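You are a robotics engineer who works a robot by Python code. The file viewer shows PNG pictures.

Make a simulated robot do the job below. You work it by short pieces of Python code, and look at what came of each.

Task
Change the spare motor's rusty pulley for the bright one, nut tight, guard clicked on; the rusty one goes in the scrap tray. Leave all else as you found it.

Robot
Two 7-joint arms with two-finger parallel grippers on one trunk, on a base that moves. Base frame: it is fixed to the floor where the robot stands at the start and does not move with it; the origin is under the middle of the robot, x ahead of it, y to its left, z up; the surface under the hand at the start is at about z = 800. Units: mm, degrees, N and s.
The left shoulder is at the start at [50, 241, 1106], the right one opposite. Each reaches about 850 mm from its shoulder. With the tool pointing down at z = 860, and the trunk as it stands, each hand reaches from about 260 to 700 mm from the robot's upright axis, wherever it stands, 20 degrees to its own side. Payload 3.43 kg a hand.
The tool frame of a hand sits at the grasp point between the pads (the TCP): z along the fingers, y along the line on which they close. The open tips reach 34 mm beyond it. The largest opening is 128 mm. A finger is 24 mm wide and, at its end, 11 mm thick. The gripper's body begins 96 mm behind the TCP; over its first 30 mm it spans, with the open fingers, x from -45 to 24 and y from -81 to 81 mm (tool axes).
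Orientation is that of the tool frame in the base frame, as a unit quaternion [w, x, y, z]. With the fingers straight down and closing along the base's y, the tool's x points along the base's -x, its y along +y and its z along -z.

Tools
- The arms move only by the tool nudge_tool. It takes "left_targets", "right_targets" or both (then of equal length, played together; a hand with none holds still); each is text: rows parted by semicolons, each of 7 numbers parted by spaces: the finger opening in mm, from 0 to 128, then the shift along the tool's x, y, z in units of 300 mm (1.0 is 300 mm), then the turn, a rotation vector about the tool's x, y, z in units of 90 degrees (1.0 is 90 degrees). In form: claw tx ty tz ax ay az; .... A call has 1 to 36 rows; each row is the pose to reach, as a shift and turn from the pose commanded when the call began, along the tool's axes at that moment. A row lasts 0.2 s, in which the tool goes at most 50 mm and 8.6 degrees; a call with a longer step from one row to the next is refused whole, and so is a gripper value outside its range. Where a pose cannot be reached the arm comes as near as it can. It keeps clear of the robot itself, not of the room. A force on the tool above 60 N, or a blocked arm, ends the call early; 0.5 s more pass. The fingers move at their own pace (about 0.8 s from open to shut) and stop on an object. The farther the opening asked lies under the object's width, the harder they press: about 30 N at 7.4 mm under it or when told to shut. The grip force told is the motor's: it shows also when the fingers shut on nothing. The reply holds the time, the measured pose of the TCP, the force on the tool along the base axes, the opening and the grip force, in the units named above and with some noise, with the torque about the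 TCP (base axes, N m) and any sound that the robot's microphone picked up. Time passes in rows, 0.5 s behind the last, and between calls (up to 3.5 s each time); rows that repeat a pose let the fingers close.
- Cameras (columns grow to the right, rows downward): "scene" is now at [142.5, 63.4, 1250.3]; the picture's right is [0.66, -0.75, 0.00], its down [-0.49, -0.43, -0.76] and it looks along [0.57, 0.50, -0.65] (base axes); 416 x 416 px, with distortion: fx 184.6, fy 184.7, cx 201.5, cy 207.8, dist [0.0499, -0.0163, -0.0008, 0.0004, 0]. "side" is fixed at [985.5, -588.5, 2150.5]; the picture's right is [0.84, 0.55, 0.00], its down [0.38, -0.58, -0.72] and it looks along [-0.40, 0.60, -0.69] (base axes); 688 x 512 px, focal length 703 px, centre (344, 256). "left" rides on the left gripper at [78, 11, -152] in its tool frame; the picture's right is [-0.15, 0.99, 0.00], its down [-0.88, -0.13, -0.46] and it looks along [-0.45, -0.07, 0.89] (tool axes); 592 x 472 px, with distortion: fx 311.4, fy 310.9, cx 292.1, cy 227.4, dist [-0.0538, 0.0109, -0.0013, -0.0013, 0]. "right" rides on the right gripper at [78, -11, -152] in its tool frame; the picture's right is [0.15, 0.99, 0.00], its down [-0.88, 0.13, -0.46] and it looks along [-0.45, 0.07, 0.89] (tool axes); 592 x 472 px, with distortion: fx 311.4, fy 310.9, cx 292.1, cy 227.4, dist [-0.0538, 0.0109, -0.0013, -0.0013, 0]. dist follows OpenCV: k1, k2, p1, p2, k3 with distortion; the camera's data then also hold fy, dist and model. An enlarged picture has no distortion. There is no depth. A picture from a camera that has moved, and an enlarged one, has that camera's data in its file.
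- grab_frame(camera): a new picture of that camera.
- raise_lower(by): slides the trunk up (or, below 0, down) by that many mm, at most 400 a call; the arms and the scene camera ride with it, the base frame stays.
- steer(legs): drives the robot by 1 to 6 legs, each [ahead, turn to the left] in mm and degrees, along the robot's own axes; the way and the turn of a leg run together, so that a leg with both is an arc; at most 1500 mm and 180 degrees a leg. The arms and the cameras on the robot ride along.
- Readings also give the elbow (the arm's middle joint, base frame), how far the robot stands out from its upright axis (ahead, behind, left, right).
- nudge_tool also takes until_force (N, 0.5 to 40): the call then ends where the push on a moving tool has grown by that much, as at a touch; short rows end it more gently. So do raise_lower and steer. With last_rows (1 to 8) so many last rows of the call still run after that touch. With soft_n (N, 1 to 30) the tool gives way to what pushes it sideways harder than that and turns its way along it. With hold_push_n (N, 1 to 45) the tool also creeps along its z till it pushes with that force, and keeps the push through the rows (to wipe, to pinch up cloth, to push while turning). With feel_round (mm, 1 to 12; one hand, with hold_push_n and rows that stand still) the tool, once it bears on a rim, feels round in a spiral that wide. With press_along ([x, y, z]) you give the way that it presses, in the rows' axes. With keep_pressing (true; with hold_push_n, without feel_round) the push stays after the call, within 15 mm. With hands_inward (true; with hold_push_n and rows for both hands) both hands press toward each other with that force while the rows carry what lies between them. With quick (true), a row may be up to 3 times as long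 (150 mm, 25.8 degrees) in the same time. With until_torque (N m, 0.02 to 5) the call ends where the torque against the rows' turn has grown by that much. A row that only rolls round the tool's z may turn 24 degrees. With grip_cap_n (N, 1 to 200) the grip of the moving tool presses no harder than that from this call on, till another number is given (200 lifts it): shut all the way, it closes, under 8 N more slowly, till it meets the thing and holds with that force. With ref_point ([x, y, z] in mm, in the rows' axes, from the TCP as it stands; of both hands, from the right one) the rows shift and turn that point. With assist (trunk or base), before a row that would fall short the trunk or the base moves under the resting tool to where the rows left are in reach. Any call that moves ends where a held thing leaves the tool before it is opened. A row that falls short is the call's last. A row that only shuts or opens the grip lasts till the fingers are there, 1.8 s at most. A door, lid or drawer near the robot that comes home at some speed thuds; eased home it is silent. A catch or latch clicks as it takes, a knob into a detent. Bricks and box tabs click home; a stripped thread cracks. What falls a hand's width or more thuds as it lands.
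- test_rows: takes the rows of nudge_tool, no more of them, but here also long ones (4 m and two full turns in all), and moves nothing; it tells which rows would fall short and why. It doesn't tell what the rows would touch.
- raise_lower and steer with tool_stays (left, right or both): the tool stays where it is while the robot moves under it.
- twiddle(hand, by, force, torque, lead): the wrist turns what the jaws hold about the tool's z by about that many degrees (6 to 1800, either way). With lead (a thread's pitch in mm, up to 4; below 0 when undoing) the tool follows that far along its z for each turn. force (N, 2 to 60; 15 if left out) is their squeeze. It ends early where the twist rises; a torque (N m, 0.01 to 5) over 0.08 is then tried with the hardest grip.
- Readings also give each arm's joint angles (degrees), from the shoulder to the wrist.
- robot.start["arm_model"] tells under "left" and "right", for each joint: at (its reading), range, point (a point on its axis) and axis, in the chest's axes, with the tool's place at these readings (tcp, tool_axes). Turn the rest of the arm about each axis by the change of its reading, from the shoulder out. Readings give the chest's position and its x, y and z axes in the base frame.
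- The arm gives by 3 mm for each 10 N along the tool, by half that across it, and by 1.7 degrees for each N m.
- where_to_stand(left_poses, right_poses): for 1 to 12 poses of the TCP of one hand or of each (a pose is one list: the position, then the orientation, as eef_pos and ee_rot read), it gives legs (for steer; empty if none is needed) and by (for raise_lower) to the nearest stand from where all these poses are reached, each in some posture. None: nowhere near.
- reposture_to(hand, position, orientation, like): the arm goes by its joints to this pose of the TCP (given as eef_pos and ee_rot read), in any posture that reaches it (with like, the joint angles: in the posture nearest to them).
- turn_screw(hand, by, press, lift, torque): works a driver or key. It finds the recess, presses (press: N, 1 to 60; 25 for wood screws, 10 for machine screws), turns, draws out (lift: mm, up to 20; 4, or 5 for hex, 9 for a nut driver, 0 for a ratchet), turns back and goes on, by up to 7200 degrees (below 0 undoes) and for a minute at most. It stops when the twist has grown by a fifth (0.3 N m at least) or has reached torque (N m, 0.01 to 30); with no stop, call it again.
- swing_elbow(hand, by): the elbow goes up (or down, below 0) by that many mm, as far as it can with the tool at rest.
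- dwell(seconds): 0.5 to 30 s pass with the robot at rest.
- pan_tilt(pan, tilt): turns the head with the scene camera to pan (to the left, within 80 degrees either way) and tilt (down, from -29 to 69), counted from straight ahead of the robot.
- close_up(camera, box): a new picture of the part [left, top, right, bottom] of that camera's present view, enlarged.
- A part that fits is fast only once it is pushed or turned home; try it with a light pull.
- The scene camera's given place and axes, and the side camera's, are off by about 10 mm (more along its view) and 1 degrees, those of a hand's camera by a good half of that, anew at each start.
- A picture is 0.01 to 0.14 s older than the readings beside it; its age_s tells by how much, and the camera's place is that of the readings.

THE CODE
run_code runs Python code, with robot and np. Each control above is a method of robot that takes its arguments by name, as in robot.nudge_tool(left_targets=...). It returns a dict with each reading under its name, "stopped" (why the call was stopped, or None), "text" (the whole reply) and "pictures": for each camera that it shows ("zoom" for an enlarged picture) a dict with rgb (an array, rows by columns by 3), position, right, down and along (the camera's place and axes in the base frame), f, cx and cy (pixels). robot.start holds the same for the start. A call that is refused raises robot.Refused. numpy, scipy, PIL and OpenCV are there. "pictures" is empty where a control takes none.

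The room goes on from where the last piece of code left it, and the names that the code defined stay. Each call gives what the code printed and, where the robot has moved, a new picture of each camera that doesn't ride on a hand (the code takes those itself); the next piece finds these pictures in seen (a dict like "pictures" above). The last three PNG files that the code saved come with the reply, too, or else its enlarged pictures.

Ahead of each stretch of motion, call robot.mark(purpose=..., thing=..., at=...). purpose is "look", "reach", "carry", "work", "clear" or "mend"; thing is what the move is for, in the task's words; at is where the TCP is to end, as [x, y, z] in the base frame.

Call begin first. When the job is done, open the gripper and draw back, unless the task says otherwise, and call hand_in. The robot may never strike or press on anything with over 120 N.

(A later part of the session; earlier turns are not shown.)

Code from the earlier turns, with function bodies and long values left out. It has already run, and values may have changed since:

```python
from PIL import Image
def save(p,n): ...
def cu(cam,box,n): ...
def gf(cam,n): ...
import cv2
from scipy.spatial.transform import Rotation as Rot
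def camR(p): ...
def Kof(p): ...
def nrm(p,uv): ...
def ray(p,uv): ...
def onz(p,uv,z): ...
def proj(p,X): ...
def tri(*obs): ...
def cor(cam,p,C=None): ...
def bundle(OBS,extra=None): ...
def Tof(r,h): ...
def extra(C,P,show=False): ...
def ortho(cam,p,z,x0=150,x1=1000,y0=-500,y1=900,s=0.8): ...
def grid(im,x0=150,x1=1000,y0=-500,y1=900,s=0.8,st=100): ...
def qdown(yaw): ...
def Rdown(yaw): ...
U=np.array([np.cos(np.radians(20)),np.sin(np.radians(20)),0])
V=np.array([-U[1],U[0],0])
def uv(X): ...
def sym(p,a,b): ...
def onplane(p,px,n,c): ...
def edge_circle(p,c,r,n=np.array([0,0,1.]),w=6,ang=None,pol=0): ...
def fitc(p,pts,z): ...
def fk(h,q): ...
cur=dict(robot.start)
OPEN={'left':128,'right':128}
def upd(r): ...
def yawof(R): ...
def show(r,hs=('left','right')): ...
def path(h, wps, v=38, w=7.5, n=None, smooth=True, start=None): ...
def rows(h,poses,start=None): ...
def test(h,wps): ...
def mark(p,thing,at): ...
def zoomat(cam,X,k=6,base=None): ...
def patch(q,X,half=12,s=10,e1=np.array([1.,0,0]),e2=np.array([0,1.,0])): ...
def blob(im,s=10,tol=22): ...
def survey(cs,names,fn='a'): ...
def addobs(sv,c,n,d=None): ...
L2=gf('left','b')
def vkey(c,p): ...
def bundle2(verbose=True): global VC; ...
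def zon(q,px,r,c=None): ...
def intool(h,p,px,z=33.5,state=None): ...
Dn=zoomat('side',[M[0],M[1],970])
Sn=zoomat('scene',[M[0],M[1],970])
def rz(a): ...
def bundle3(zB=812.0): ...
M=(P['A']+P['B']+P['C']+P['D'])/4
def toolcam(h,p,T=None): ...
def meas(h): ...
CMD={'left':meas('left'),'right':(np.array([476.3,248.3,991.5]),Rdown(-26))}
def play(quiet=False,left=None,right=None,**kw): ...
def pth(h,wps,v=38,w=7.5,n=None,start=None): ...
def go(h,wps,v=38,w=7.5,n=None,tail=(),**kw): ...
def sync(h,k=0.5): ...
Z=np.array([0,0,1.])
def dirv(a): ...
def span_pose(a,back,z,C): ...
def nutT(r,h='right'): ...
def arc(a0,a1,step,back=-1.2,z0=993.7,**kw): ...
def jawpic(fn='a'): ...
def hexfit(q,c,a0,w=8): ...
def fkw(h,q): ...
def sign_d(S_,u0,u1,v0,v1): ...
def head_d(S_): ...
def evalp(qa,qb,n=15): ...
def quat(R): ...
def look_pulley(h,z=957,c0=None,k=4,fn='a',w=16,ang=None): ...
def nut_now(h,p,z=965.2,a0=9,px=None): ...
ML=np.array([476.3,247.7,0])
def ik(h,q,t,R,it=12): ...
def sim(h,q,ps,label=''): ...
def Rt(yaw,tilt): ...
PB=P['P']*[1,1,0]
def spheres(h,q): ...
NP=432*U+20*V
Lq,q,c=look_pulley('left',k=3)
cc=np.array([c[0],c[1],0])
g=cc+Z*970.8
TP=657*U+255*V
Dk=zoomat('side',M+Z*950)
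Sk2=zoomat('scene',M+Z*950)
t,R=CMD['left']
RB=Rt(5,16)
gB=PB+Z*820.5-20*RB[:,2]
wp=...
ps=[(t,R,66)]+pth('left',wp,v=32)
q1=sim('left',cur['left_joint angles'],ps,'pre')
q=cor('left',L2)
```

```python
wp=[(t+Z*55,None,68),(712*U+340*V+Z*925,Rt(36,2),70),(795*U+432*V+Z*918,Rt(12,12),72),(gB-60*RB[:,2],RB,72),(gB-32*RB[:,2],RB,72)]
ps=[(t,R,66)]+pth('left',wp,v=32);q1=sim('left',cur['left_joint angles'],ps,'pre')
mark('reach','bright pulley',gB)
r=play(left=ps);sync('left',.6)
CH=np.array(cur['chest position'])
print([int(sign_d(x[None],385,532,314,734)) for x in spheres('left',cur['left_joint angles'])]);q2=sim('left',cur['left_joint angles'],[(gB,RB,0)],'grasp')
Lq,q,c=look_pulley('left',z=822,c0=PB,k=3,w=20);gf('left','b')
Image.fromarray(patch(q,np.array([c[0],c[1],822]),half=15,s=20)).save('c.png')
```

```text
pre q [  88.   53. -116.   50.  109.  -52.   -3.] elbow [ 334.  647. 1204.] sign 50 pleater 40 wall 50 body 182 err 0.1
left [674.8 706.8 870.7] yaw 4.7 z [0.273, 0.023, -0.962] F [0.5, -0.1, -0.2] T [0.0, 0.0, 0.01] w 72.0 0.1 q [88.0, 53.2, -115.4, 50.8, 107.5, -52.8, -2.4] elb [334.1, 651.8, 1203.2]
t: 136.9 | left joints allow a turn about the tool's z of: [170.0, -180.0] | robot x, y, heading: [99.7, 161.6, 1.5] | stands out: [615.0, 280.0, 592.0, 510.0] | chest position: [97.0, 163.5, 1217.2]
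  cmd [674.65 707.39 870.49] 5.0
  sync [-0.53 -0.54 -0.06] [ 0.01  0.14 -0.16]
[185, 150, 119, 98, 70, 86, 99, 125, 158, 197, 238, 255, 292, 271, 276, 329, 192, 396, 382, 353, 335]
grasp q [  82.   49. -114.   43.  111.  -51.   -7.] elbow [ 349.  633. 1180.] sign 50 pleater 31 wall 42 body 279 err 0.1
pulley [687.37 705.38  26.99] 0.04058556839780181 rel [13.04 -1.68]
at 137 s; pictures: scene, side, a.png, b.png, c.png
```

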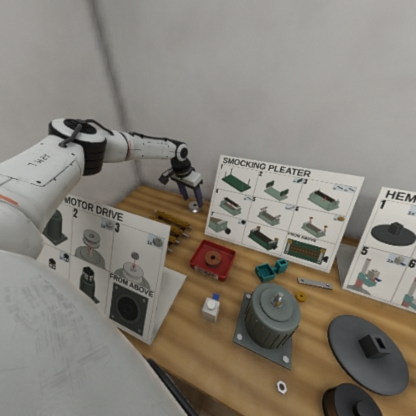

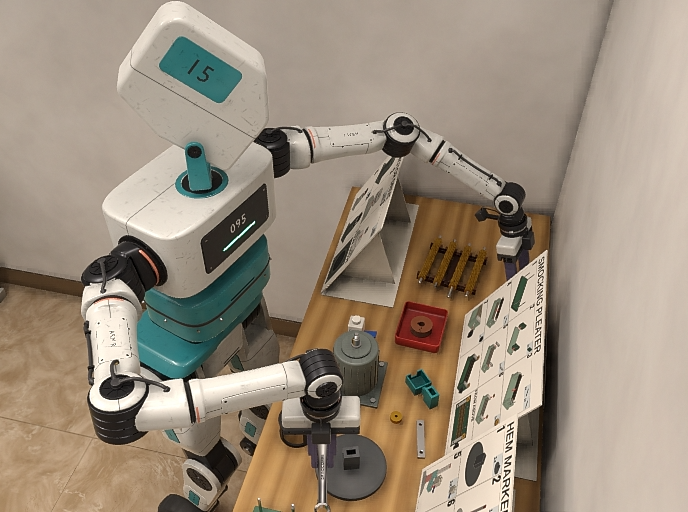

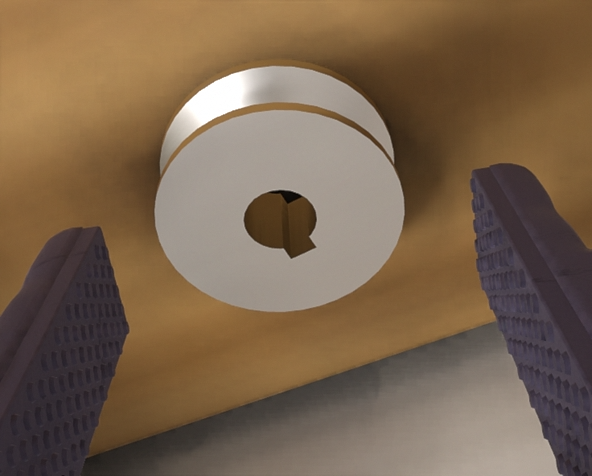

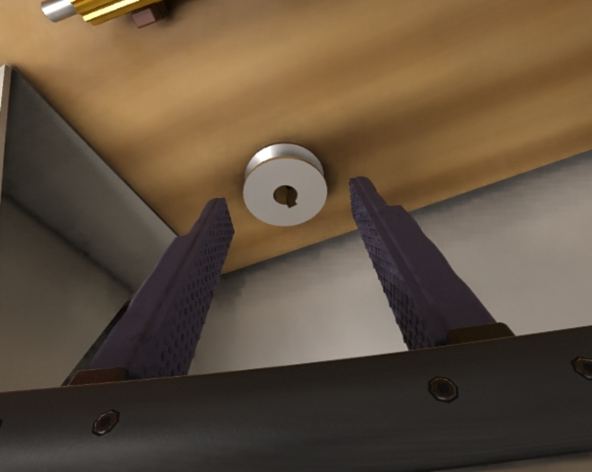

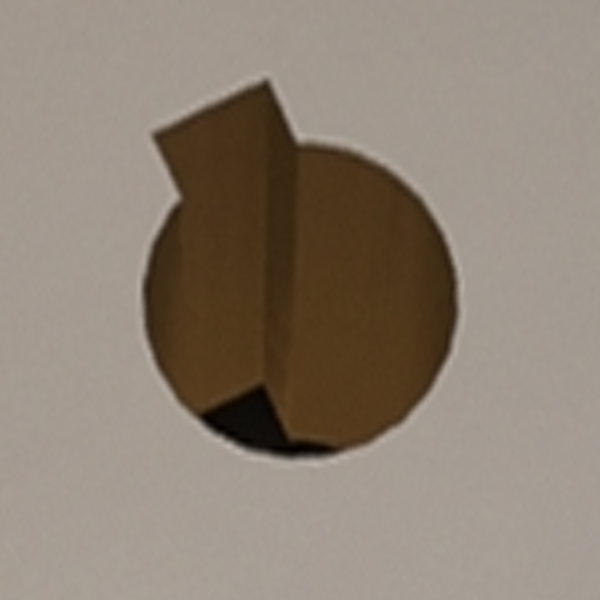

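```python
PB=np.array([c[0],c[1],0]);gB=PB+Z*820.5-20*RB[:,2]
r=go('left',[(gB,RB,68)],v=14,tail=(64,0,0))
Lq,q,c=look_pulley('left',z=822,c0=PB,k=3,w=12,ang=np.r_[-50:60:4,130:240:4])
Image.fromarray(patch(q,np.array([c[0],c[1],822]),half=15,s=20)).save('c.png')
BOX=[200,130,380,274]
Hp0=robot.close_up(camera='left',box=BOX)['pictures']['zoom'];save(Hp0,'b');HT0=CMD['left'];print(meas('left')[0])
```

```text
left [682.4 705.3 839.8] yaw 5.0 z [0.271, 0.024, -0.962] F [0.1, 1.1, 0.0] T [-0.02, 0.01, -0.02] w 53.4 30.3 q [82.2, 49.1, -113.0, 43.6, 109.8, -50.9, -5.8] elb [347.6, 633.7, 1178.6]
t: 139.4 | left joints allow a turn about the tool's z of: [160.0, -180.0] | robot x, y, heading: [99.7, 161.6, 1.5] | stands out: [623.0, 280.0, 591.0, 510.0] | chest position: [97.0, 163.5, 1217.2]
  cmd [681.88 704.9  839.73] 5.0
pulley [686.68 705.21  26.91] 0.05075045920852084 rel [4.8  0.31]
[682.24 705.67 839.85]
at 139 s; pictures: scene, side, a.png, c.png, b.png
```

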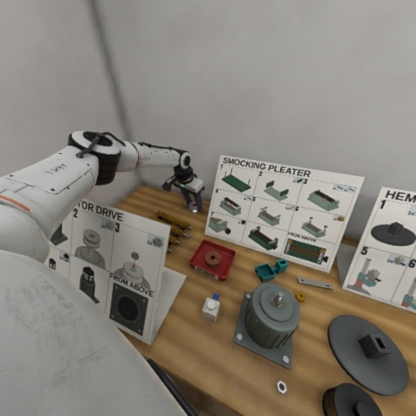

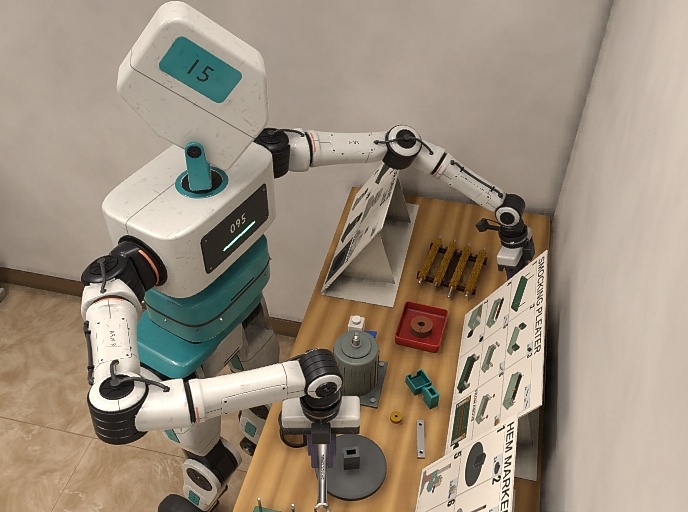

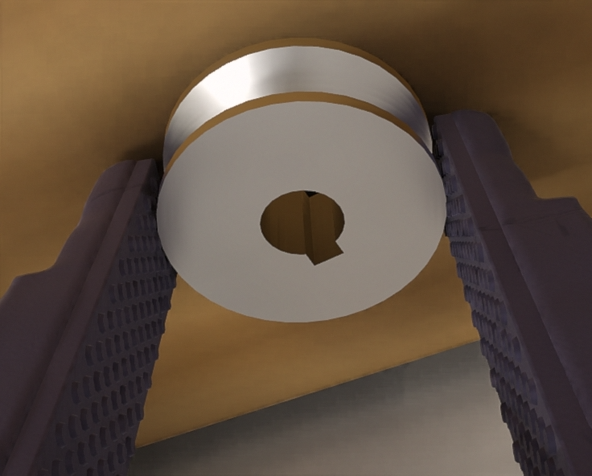

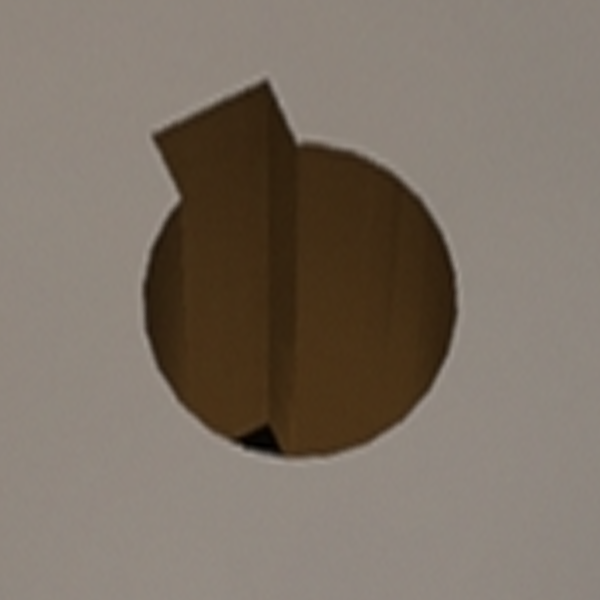

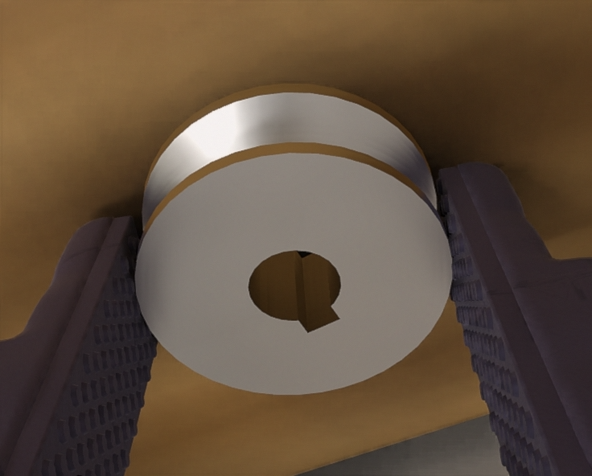

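```python
tH,RH=HT0;pT=RH.T@(np.array([687.1,705.2,821.4])-tH);RP=RH.T@rz(24.7)   # pulley top centre and axes in the tool
def pul_pose(C,ztop,key=200.):
    R=rz(key)@RP.T;return np.array([C[0],C[1],ztop])-R@pT,R
pe,Re=pul_pose(ML,1003);print(pe,yawof(Re))
wp=[(tH+[-3,0,22],None,0),(800*U+432*V+Z*945,Rt(-8,16),0),(705*U+320*V+Z*1005,Rt(-70,16),0),(590*U+160*V+Z*1032,Rt(-140,16),0),(pe+Z*8,Re,0),(pe,Re,0)]
ps=pth('left',wp,v=34,w=8.2);print(len(ps));q1=sim('left',cur['left_joint angles'],ps,'carry')
rr=robot.test_rows(left_targets=rows('left',ps,CMD['left']));print(rr['text'])
assert 'every row' in rr['text'] and len(ps)<=36
mark('carry','bright pulley',pul_pose(ML,957)[0])
r=play(left=ps);sync('left',.6)
Hp1=robot.close_up(camera='left',box=BOX)['pictures']['zoom']
Hq=robot.close_up(camera='left',box=[190,100,390,260])['pictures']['zoom'];save(Hq,'a')
Dq=zoomat('side',M+Z*975);Sq=zoomat('scene',M+Z*975);save(Dq,'b');save(Sq,'c')
```

```text
[ 481.53  247.57 1021.33] -179.70000000000002
27
carry q [ 103.   24. -100.   96.  116.  -89. -111.] elbow [ 422.  520. 1278.] sign 61 pleater 32 wall 46 body 174 err 0.1
left hand would fall short: row 26, 27 (row 26: joint 3, 7 at its end (1 is at the shoulder); short by 2.0 mm and 55.0 degrees; another posture of the arm reaches the last pose; with assist the robot looks for a place from which the rows are in reach)
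Traceback (most recent call last):
  File "code50", line 8, in <module>
    assert 'every row' in rr['text'] and len(ps)<=36
           ^^^^^^^^^^^^^^^^^^^^^^^^^^^^^^^^^^^^^^^^^
AssertionError
at 139 s; pictures: scene, side
```

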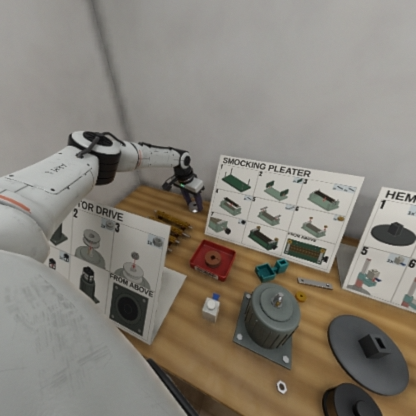

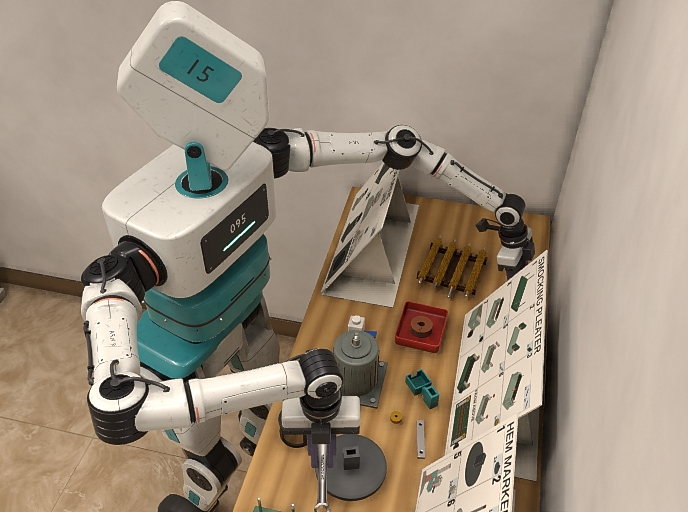

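```python
def rows(h,poses,start=None):
    t0,R0_=start or Tof(cur,h);out=[];prev=np.zeros(3)
    for p,R,o in poses:
        rv=Rot.from_matrix(R0_.T@R).as_rotvec();n=np.linalg.norm(rv)
        if n>1e-6:
            alt=rv*(n-2*np.pi)/n
            if np.linalg.norm(alt-prev)<np.linalg.norm(rv-prev): rv=alt
        prev=rv;out.append(' '.join('%.5f'%x for x in [o,*(R0_.T@(p-t0)/300),*(rv/(np.pi/2))]))
    return '; '.join(out)
rr=robot.test_rows(left_targets=rows('left',ps,CMD['left']));print(rr['text'])
assert 'every row' in rr['text'] and len(ps)<=36
mark('carry','bright pulley',pul_pose(ML,957)[0])
r=play(left=ps);sync('left',.6)
Hp1=robot.close_up(camera='left',box=BOX)['pictures']['zoom']
Hq=robot.close_up(camera='left',box=[190,100,390,260])['pictures']['zoom'];save(Hq,'a')
Dq=zoomat('side',M+Z*975);Sq=zoomat('scene',M+Z*975);save(Dq,'b');save(Sq,'c')
```

```text
every row is in reach
left [ 481.1  248.5 1020.5] yaw -179.4 z [-0.273, 0.001, -0.962] F [-0.5, 0.0, -2.6] T [0.02, -0.01, 0.01] w 53.4 30.0 q [102.8, 23.7, -101.0, 96.6, 115.8, -89.0, -111.1] elb [422.3, 520.7, 1279.2]
t: 145.2 | left joints allow a turn about the tool's z of: [60.0, -310.0] | robot x, y, heading: [99.7, 161.6, 1.5] | stands out: [556.0, 280.0, 410.0, 510.0] | chest position: [97.2, 163.6, 1217.7]
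  cmd [ 481.53  247.57 1021.33] -179.7
  sync [ 1.26  1.12 -1.36] [ 0.31 -0.14  0.21]
at 145 s; pictures: scene, side, a.png, b.png, c.png
```

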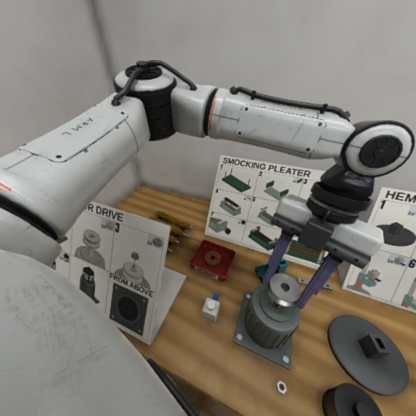

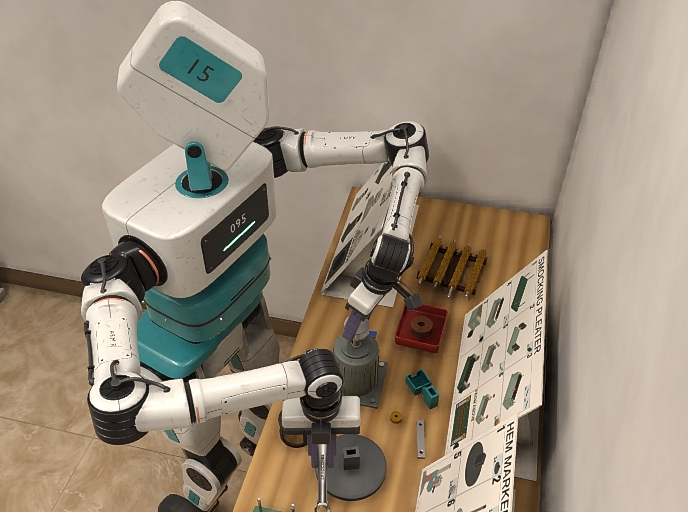

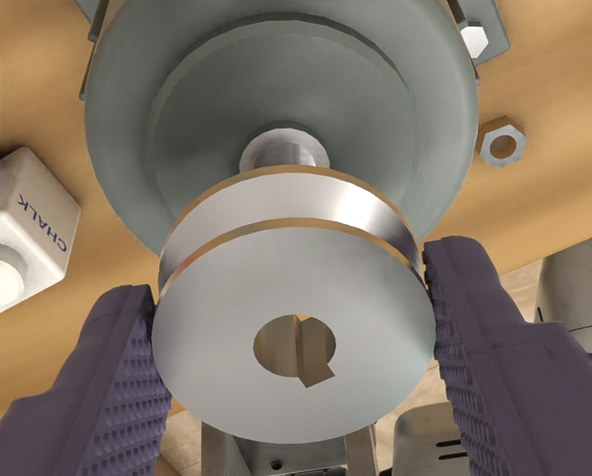

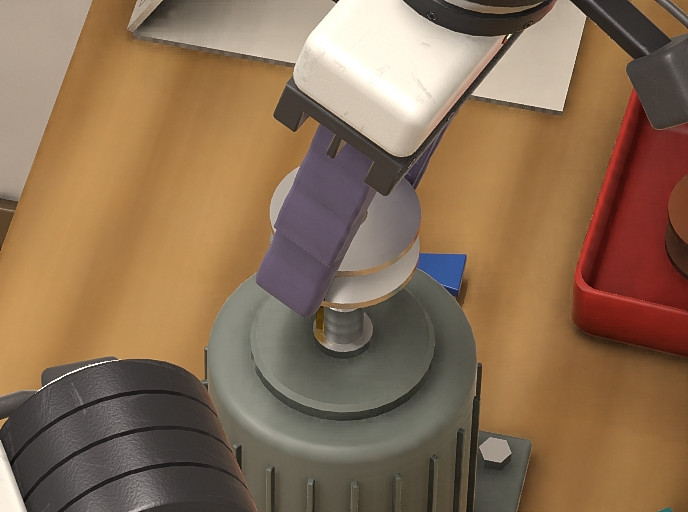

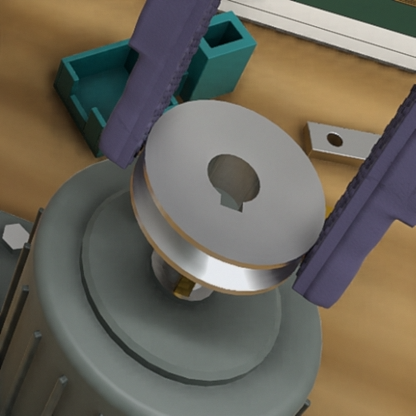

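```python
def circ(q,c,r,ang=None,w=8):
    c=np.array(c,float)
    x,e=fitc(q,edge_circle(q,c,r,w=w,ang=ang),c[2]);x,e=fitc(q,edge_circle(q,np.array([x[0],x[1],c[2]]),x[2],w=2.5,ang=ang),c[2]);return np.r_[x,e]
for p in (Hp0,Hp1):
    q=toolcam('left',p,HT0);print('inhand',circ(q,[687.1,705.2,821.4],27,w=4),circ(q,[687.1,705.2,821.4],7.9,w=4),circ(q,[687.1,705.2,799.4],27,np.arange(125,245,4),w=4))
s=cor('scene',Sq);d=cor('side',Dq);q=toolcam('left',Hq,CMD['left'])
print('cmd pulley',CMD['left'][0]+CMD['left'][1]@pT)
dk=cor('side',Dk)
print('side bare: boss',circ(dk,M+Z*932,31.8,w=3),'seat',circ(dk,M+Z*935,10.5,w=3),'stud',onz(dk,(347.5,224.5),968),'old pulley',circ(cor('side',Dn),M+Z*957,27,w=3))
print('side: top',circ(d,M+Z*1003,27,np.r_[-55:60:3,185:215:3],w=4))
print('scene: top',circ(s,M+Z*1003,27,w=5),circ(s,M+Z*1003,7.9,w=6),'boss bottom',circ(s,M+Z*926,33.5,np.arange(120,240,4),w=4),'old',circ(cor('scene',Sn),M+Z*926,33.5,np.arange(120,240,4),w=4),circ(cor('scene',Sn),M+Z*957,27,w=4))
def overlay(q,cs):
    im=q['rgb'].copy()
    for c,rr_,col in cs:
        for u in proj(q,np.array([c+rr_*dirv(a) for a in range(0,360,10)])): cv2.circle(im,(int(round(u[0]*16)),int(round(u[1]*16))),12,col,-1,cv2.LINE_AA,4)
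    return im
pc=(CMD['left'][0]+CMD['left'][1]@pT);p0=pc*[1,1,0]
cs=[(pc,27,(255,0,0)),(pc-22*Z,27,(255,0,0)),(p0+Z*935,10.5,(0,255,0)),(p0+Z*926,33.5,(0,255,0))]
Image.fromarray(cv2.resize(overlay(q,cs),None,fx=1.8,fy=1.8)).save('a.png');Image.fromarray(cv2.resize(overlay(d,cs)[130:460,180:520],None,fx=3,fy=3)).save('b.png');Image.fromarray(cv2.resize(overlay(s,cs),None,fx=2,fy=2)).save('c.png')
```

```text
inhand [687.21 705.19  27.02   0.04] [687.17 705.2    7.89   0.04] [687.91 705.21  27.01   0.04]
inhand [687.09 705.19  26.98   0.05] [687.05 705.19   7.88   0.04] [687.75 705.18  26.99   0.04]
cmd pulley [ 477.08  248.42 1002.18]
side bare: boss [476.05 247.33  32.03   0.08] seat [475.76 247.91  10.91   0.13] stud [475.5 248.5 968. ] old pulley [476.04 247.31  27.06   0.06]
side: top [476.53 245.92  27.02   0.07]
scene: top [473.42 247.54  26.89   0.04] [473.29 247.52   7.85   0.05] boss bottom [477.54 247.28  34.22   0.05] old [477.59 247.3   34.38   0.07] [475.27 247.28  27.08   0.06]
at 145 s; pictures: a.png, b.png, c.png
```

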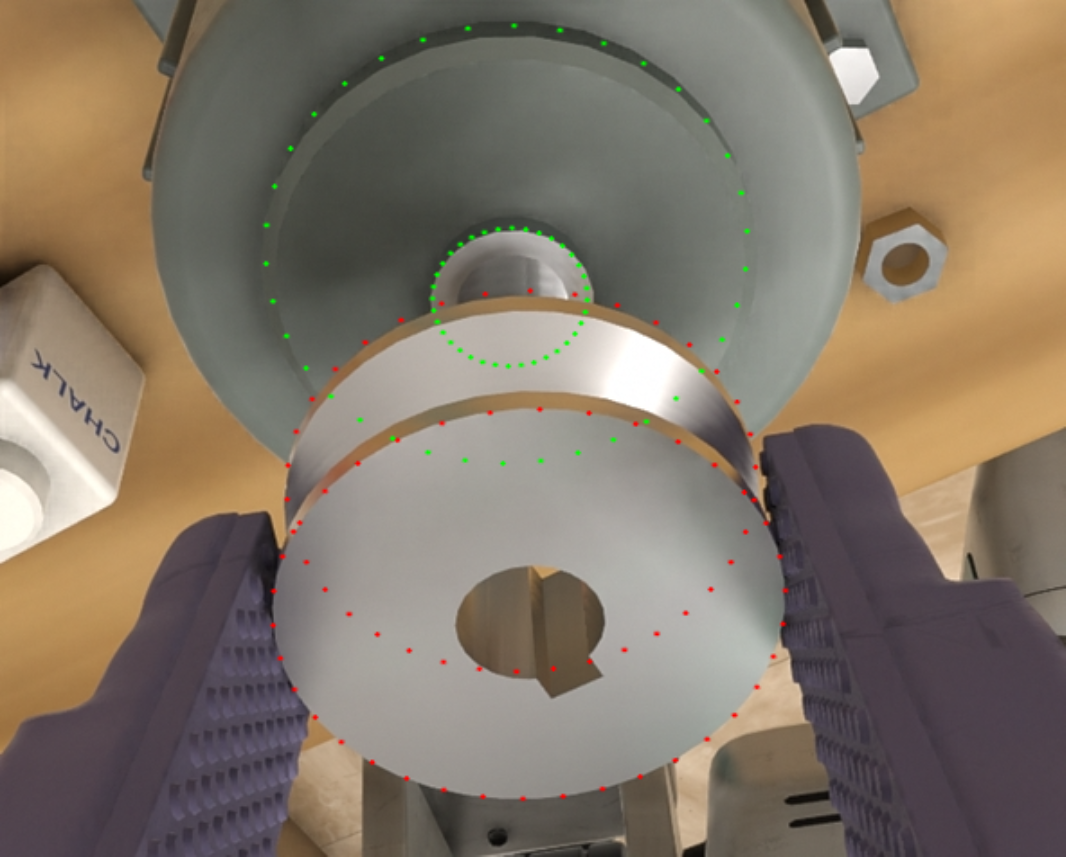

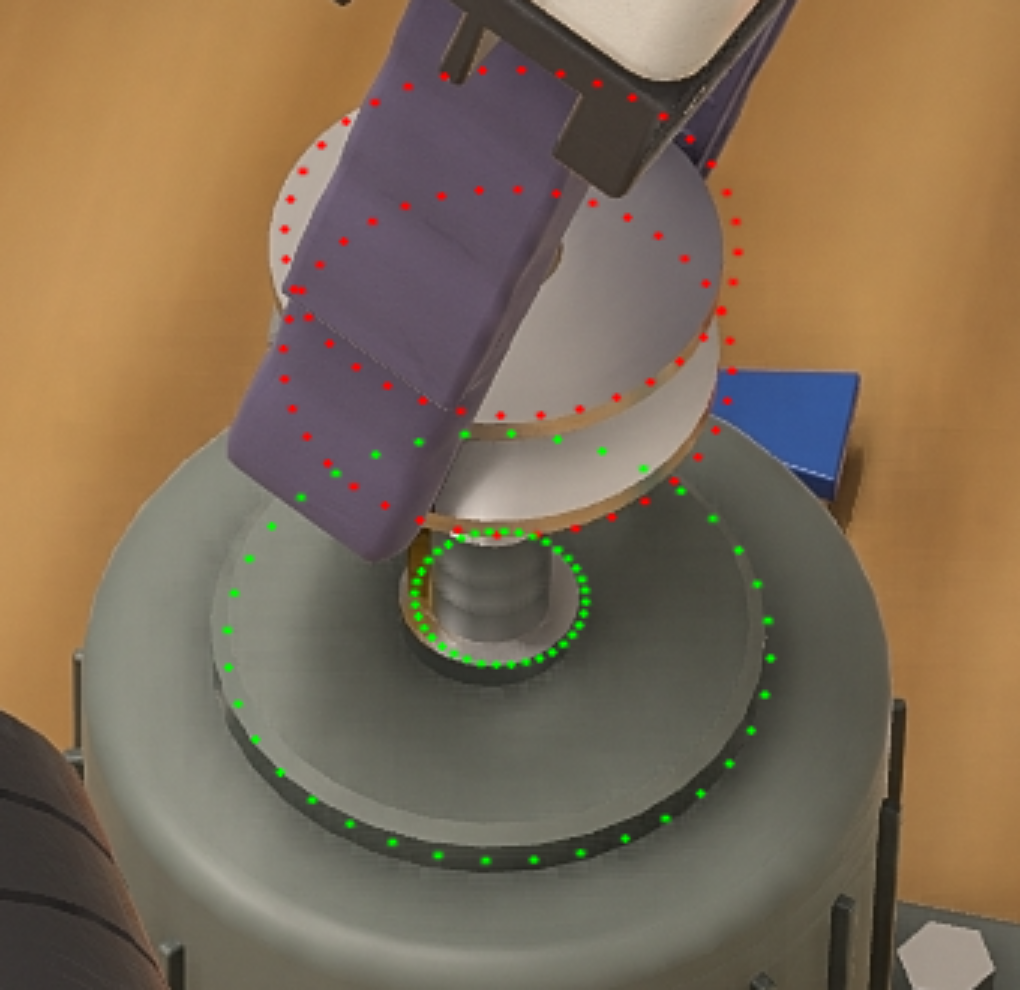

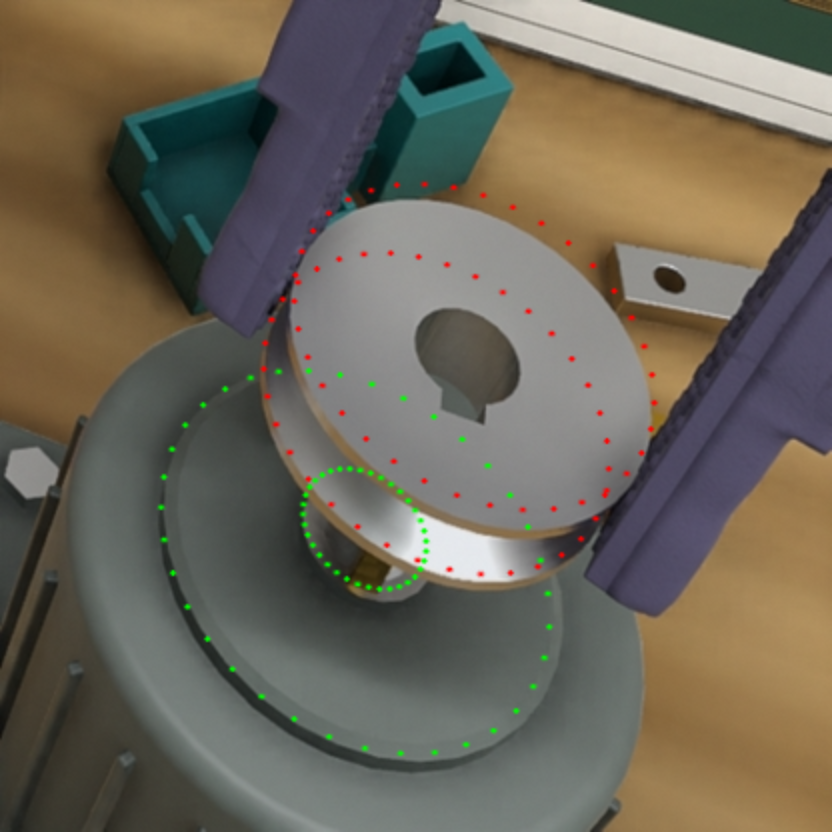

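```python
k1,k2=onz(s,(220.5,203),1000.9),onz(s,(242,212),1000.9);cb=circ(s,M+Z*1000.9,7.9,w=6);km=(k1+k2)/2;print('keyway',np.degrees(np.arctan2(km[1]-cb[1],km[0]-cb[0]))%360)
MP=np.array([477.35,248.15,0])
mark('work','bright pulley',pul_pose(MP,958.3)[0])
r=go('left',[(*pul_pose(MP,993),0),(*pul_pose(MP,954),0)],v=4,until_force=8)
Hq=robot.close_up(camera='left',box=[190,100,390,260])['pictures']['zoom'];save(Hq,'a')
Dq=zoomat('side',M+Z*950);Sq=zoomat('scene',M+Z*950);save(Dq,'b');save(Sq,'c')
print('cmd pulley',CMD['left'][0]+CMD['left'][1]@pT)
print('side: top',circ(cor('side',Dq),M+Z*957,27,np.r_[-55:60:3,185:215:3],w=4),'scene',circ(cor('scene',Sq),M+Z*957,27,w=5))
```

```text
keyway 201.16324145939979
left [483.1 246.1 975.7] yaw -180.0 z [-0.277, -0.0, -0.961] F [0.5, -1.1, -3.0] T [0.01, -0.03, 0.03] w 53.4 29.9 q [98.6, 23.2, -103.6, 96.2, 112.2, -85.1, -112.3] elb [429.8, 517.9, 1257.7]
t: 148.7 | left joints allow a turn about the tool's z of: [60.0, -310.0] | robot x, y, heading: [99.7, 161.6, 1.5] | stands out: [556.0, 280.0, 408.0, 510.0] | chest position: [97.1, 163.6, 1217.0] | stopped in row 14 (left hand): the force on the tool changed by as much as was asked; the commanded pose now lies on the row's line, as far along as the tool got
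  cmd [482.58 248.02 975.48] -179.7
cmd pulley [477.35 248.15 957.15]
side: top [476.44 247.05  27.06   0.08] scene [475.79 246.99  27.07   0.05]
at 149 s; pictures: scene, side, a.png, b.png, c.png
```

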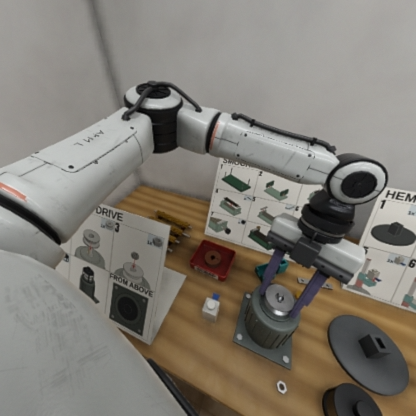

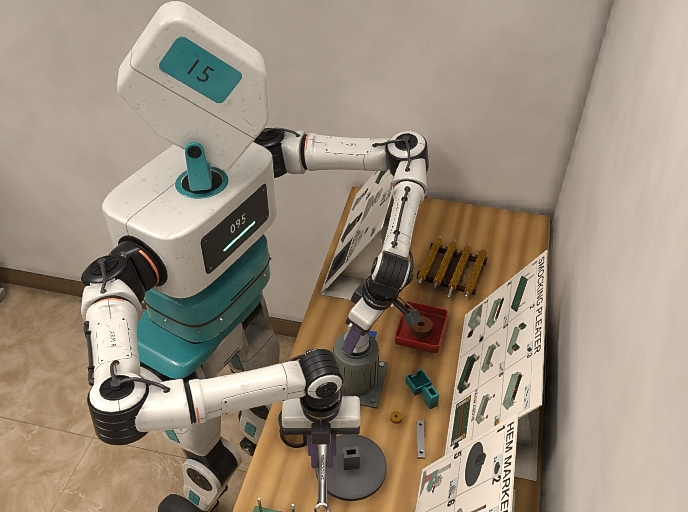

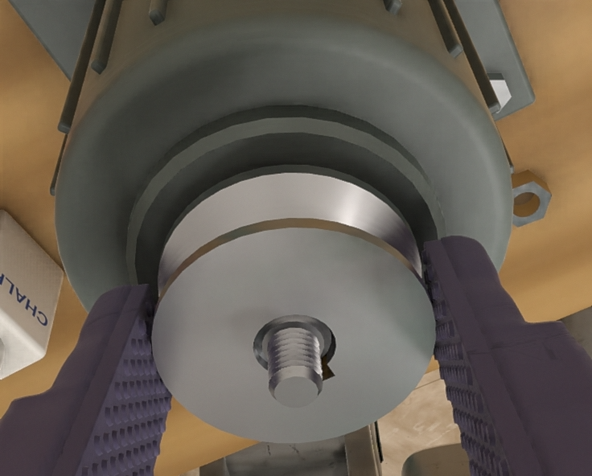

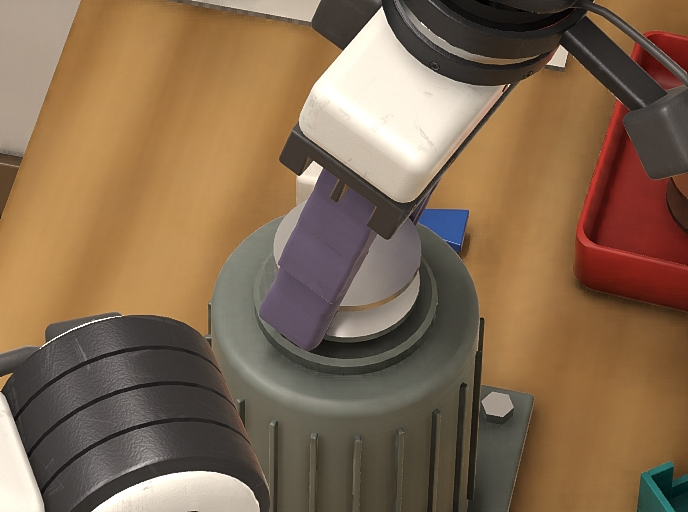

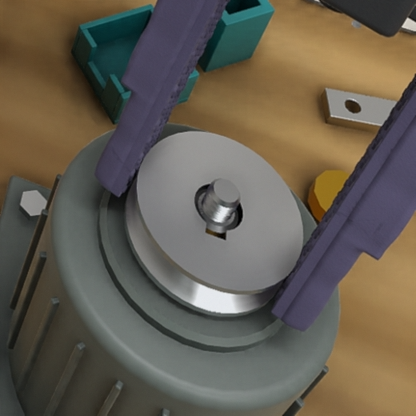

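```python
t,R=CMD['left'];OPEN['left']=68
wp=[(t+[2,0,25],Rt(-172,15),68),(t+[-5,-5,52],Rt(-140,10),60),(ML*.5+NP*.5+Z*1030,Rt(-60,2),40),(NP+Z*985,Rdown(10),30),(NP+Z*910,Rdown(45),30),(NP+Z*848,Rdown(45),30)]
ps=[(t,R,68)]+pth('left',wp,v=32,w=8.3);print(len(ps));q1=sim('left',cur['left_joint angles'],ps,'to nut')
rr=robot.test_rows(left_targets=rows('left',ps,CMD['left']));print(rr['text'])
assert 'every row' in rr['text'] and len(ps)<=36
mark('reach','nut',NP+Z*835.5)
r=play(left=ps);sync('left',.6)
Ln=zoomat('left',NP+Z*806,k=4);save(Ln,'a');x=nut_now('left',Ln,z=808,a0=45)
Sq=zoomat('scene',M+Z*950);save(Sq,'b');save(zoomat('side',M+Z*950),'c')
```

```text
32
to nut q [ 121.  -18. -142.  111.  113.  -26.  144.] elbow [ 401.  304. 1351.] sign 131 pleater 208 wall 259 body 16 err 0.0
every row is in reach
left [398.3 167.  849.2] yaw 44.8 z [0.0, 0.0, -1.0] F [-0.1, -0.3, 0.1] T [-0.02, 0.02, 0.03] w 29.5 0.1 q [112.0, -8.7, -135.3, 111.5, 98.5, -38.1, 149.9] elb [431.5, 351.8, 1316.8]
t: 156.0 | left joints allow a turn about the tool's z of: [320.0, -20.0] | robot x, y, heading: [99.7, 161.6, 1.5] | stands out: [556.0, 280.0, 299.0, 511.0] | chest position: [97.0, 163.5, 1217.7]
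  cmd [399.11 166.55 848.  ] 45.0
  sync [-0.52 -0.79  0.97] [-0.07  0.07 -0.25]
nut [398.56 167.6   44.77   8.59] 0.019835565110130737 42 in tool [-0.95  1.24 40.58]
at 156 s; pictures: scene, side, a.png, b.png, c.png
```

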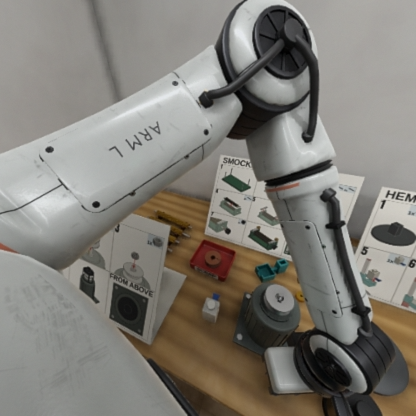

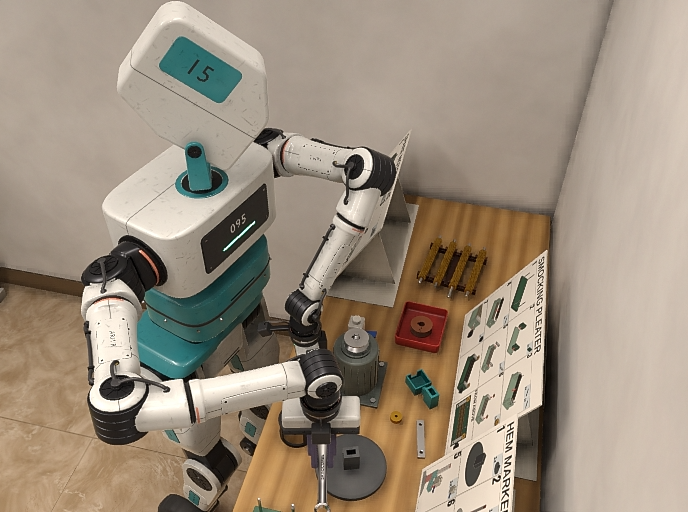

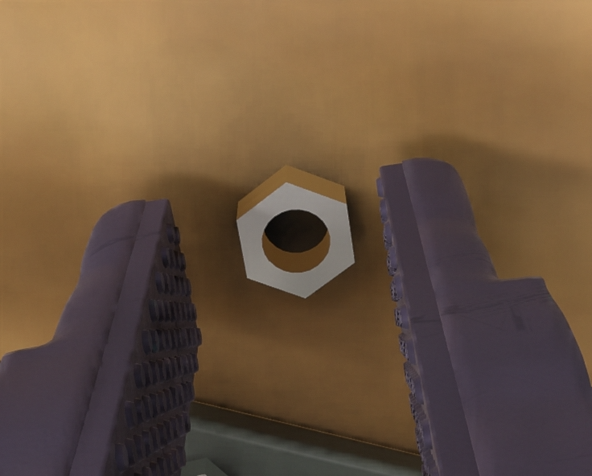

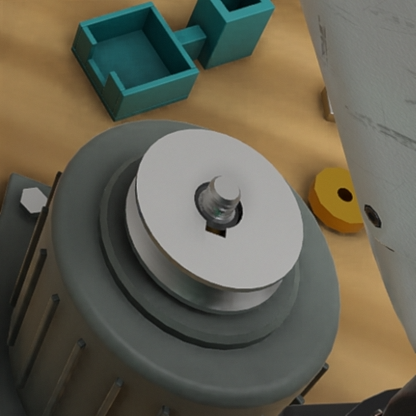

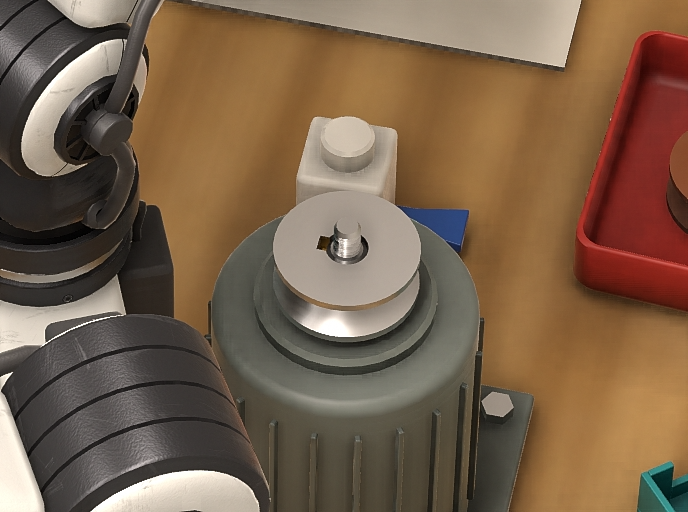

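```python
g=np.array([398.5,167.5,835.7]);R=Rdown(44.8)
r=go('left',[(g,R,27)],v=7,tail=(27,0,0))
BN=[245,170,343,248]
Np0=robot.close_up(camera='left',box=BN)['pictures']['zoom'];NG=CMD['left'];print(meas('left')[0])
mark('carry','nut',ML+Z*1001)
r=go('left',[(g+Z*40,None,0),(g+Z*160,None,0),(ML*.7+NP*.3+Z*1026,None,0),(ML+Z*1019,None,0),(ML+Z*1010,None,0)],v=34);sync('left',.6)
Np1=robot.close_up(camera='left',box=BN)['pictures']['zoom']
Lq,q,c=look_pulley('left',k=3.5,w=10,ang=np.r_[0:90:4,185:265:4])
for p in (Np0,Np1):
    qq=toolcam('left',p,NG);cn=circ(qq,[g[0],g[1],808],5.3,w=10);print('hole',cn,cn[:2]-g[:2])
Image.fromarray(np.hstack([Np0['rgb'],Np1['rgb']])).save('b.png');Sq=zoomat('scene',M+Z*968);save(Sq,'c')
```

```text
left [399.4 168.6 836.2] yaw 44.7 z [-0.002, -0.001, -1.0] F [-1.0, -0.1, 0.7] T [-0.02, -0.01, -0.01] w 16.4 30.1 q [107.1, -6.2, -133.9, 110.6, 93.0, -41.8, 151.5] elb [437.9, 362.9, 1294.4]
t: 157.8 | left joints allow a turn about the tool's z of: [320.0, -20.0] | robot x, y, heading: [99.7, 161.6, 1.5] | stands out: [556.0, 280.0, 297.0, 510.0] | chest position: [97.1, 163.6, 1217.2]
  cmd [398.5 167.5 835.7] 44.8
[398.83 168.12 835.81]
left [ 475.7  249.3 1008.8] yaw 44.7 z [-0.001, 0.002, -1.0] F [-0.6, 0.5, -0.1] T [0.02, 0.0, 0.0] w 16.4 30.2 q [122.5, 21.6, -120.5, 112.6, 113.9, -64.6, 120.3] elb [393.0, 510.8, 1368.9]
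t: 160.3 | left joints allow a turn about the tool's z of: [300.0, -70.0] | robot x, y, heading: [99.7, 161.6, 1.5] | stands out: [556.0, 280.0, 405.0, 511.0] | chest position: [97.0, 163.5, 1217.4]
  cmd [ 476.3  247.7 1010. ] 44.8
  sync [-0.59  0.74  0.1 ] [ 0.03  0.14 -0.13]
pulley [476.32 246.71  27.13] 0.0644054228424924 rel [ 0.38 -1.43]
hole [398.68 167.41   5.32   0.02] [ 0.18 -0.09]
hole [398.7  167.41   5.33   0.03] [ 0.2  -0.09]
at 160 s; pictures: scene, side, a.png, b.png, c.png
```

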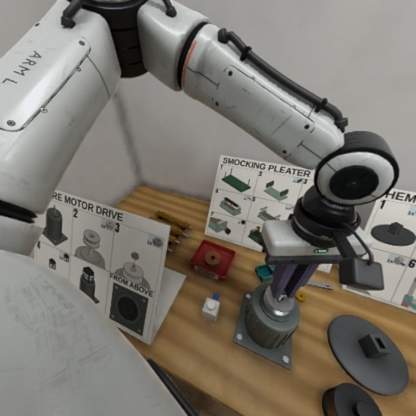

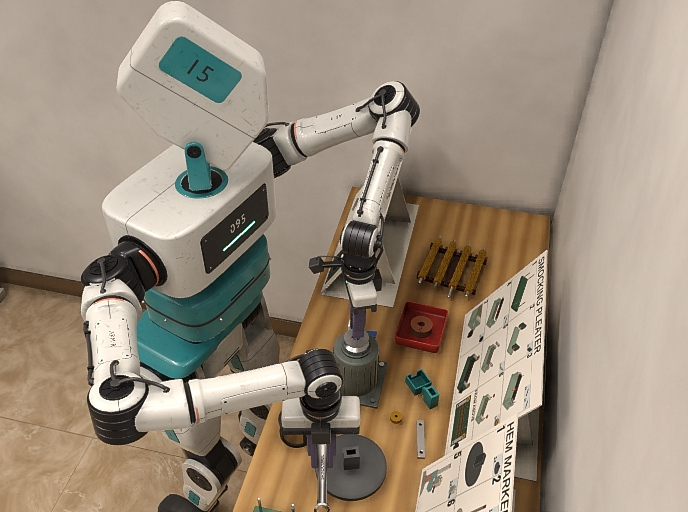

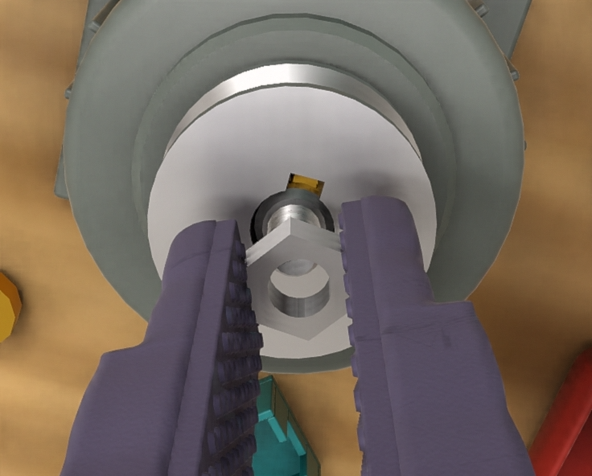

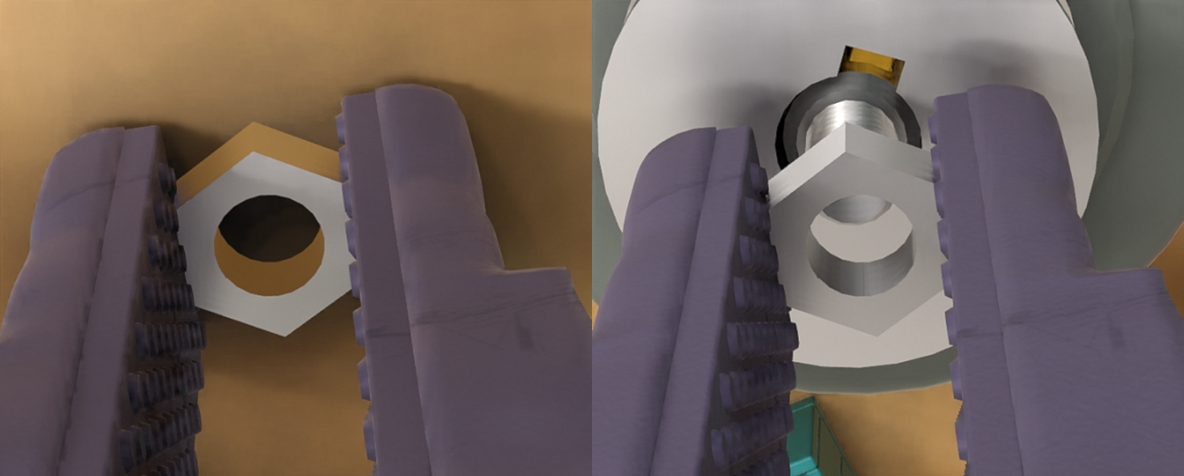

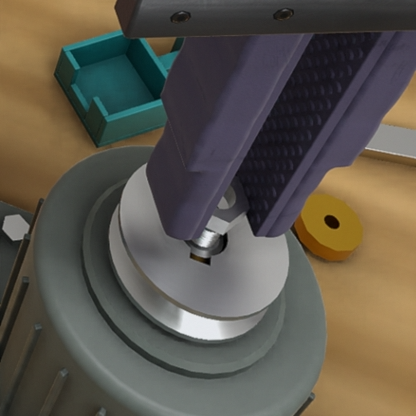

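```python
q=toolcam('left',Np1,CMD['left']);e=onz(q,(265,224),968.7);print('stud',e-4.05*dirv(45))
MN=np.array([476.0,246.6,0]);R=Rdown(44.8)
r=go('left',[(MN+Z*1006,R,0),(MN+Z*994,R,0)],v=1.6,until_force=4)
Lq,q,c=look_pulley('left',k=3.5,w=10,ang=np.r_[10:80:4,185:265:4]);print(meas('left')[0])
Np2=robot.close_up(camera='left',box=BN)['pictures']['zoom'];save(Np2,'b');save(zoomat('scene',M+Z*968),'c')
```

```text
stud [476.4  247.04 968.7 ]
left [ 477.5  247.  1004. ] yaw 44.7 z [0.0, 0.0, -1.0] F [-0.2, 0.3, 1.1] T [-0.02, 0.03, -0.01] w 16.4 30.1 q [121.8, 20.9, -120.6, 112.3, 113.3, -64.1, 120.9] elb [395.1, 507.6, 1366.8]
t: 162.3 | left joints allow a turn about the tool's z of: [300.0, -70.0] | robot x, y, heading: [99.7, 161.6, 1.5] | stands out: [556.0, 280.0, 402.0, 510.0] | chest position: [97.0, 163.6, 1217.3] | stopped in row 7 (left hand): the force on the tool changed by as much as was asked; the commanded pose now lies on the row's line, as far along as the tool got
  cmd [ 476.    246.6  1004.81] 44.8
pulley [476.42 248.14  27.11] 0.05409210789883545 rel [0.42 1.54]
[ 475.96  246.39 1004.82]
at 162 s; pictures: scene, side, a.png, b.png, c.png
```

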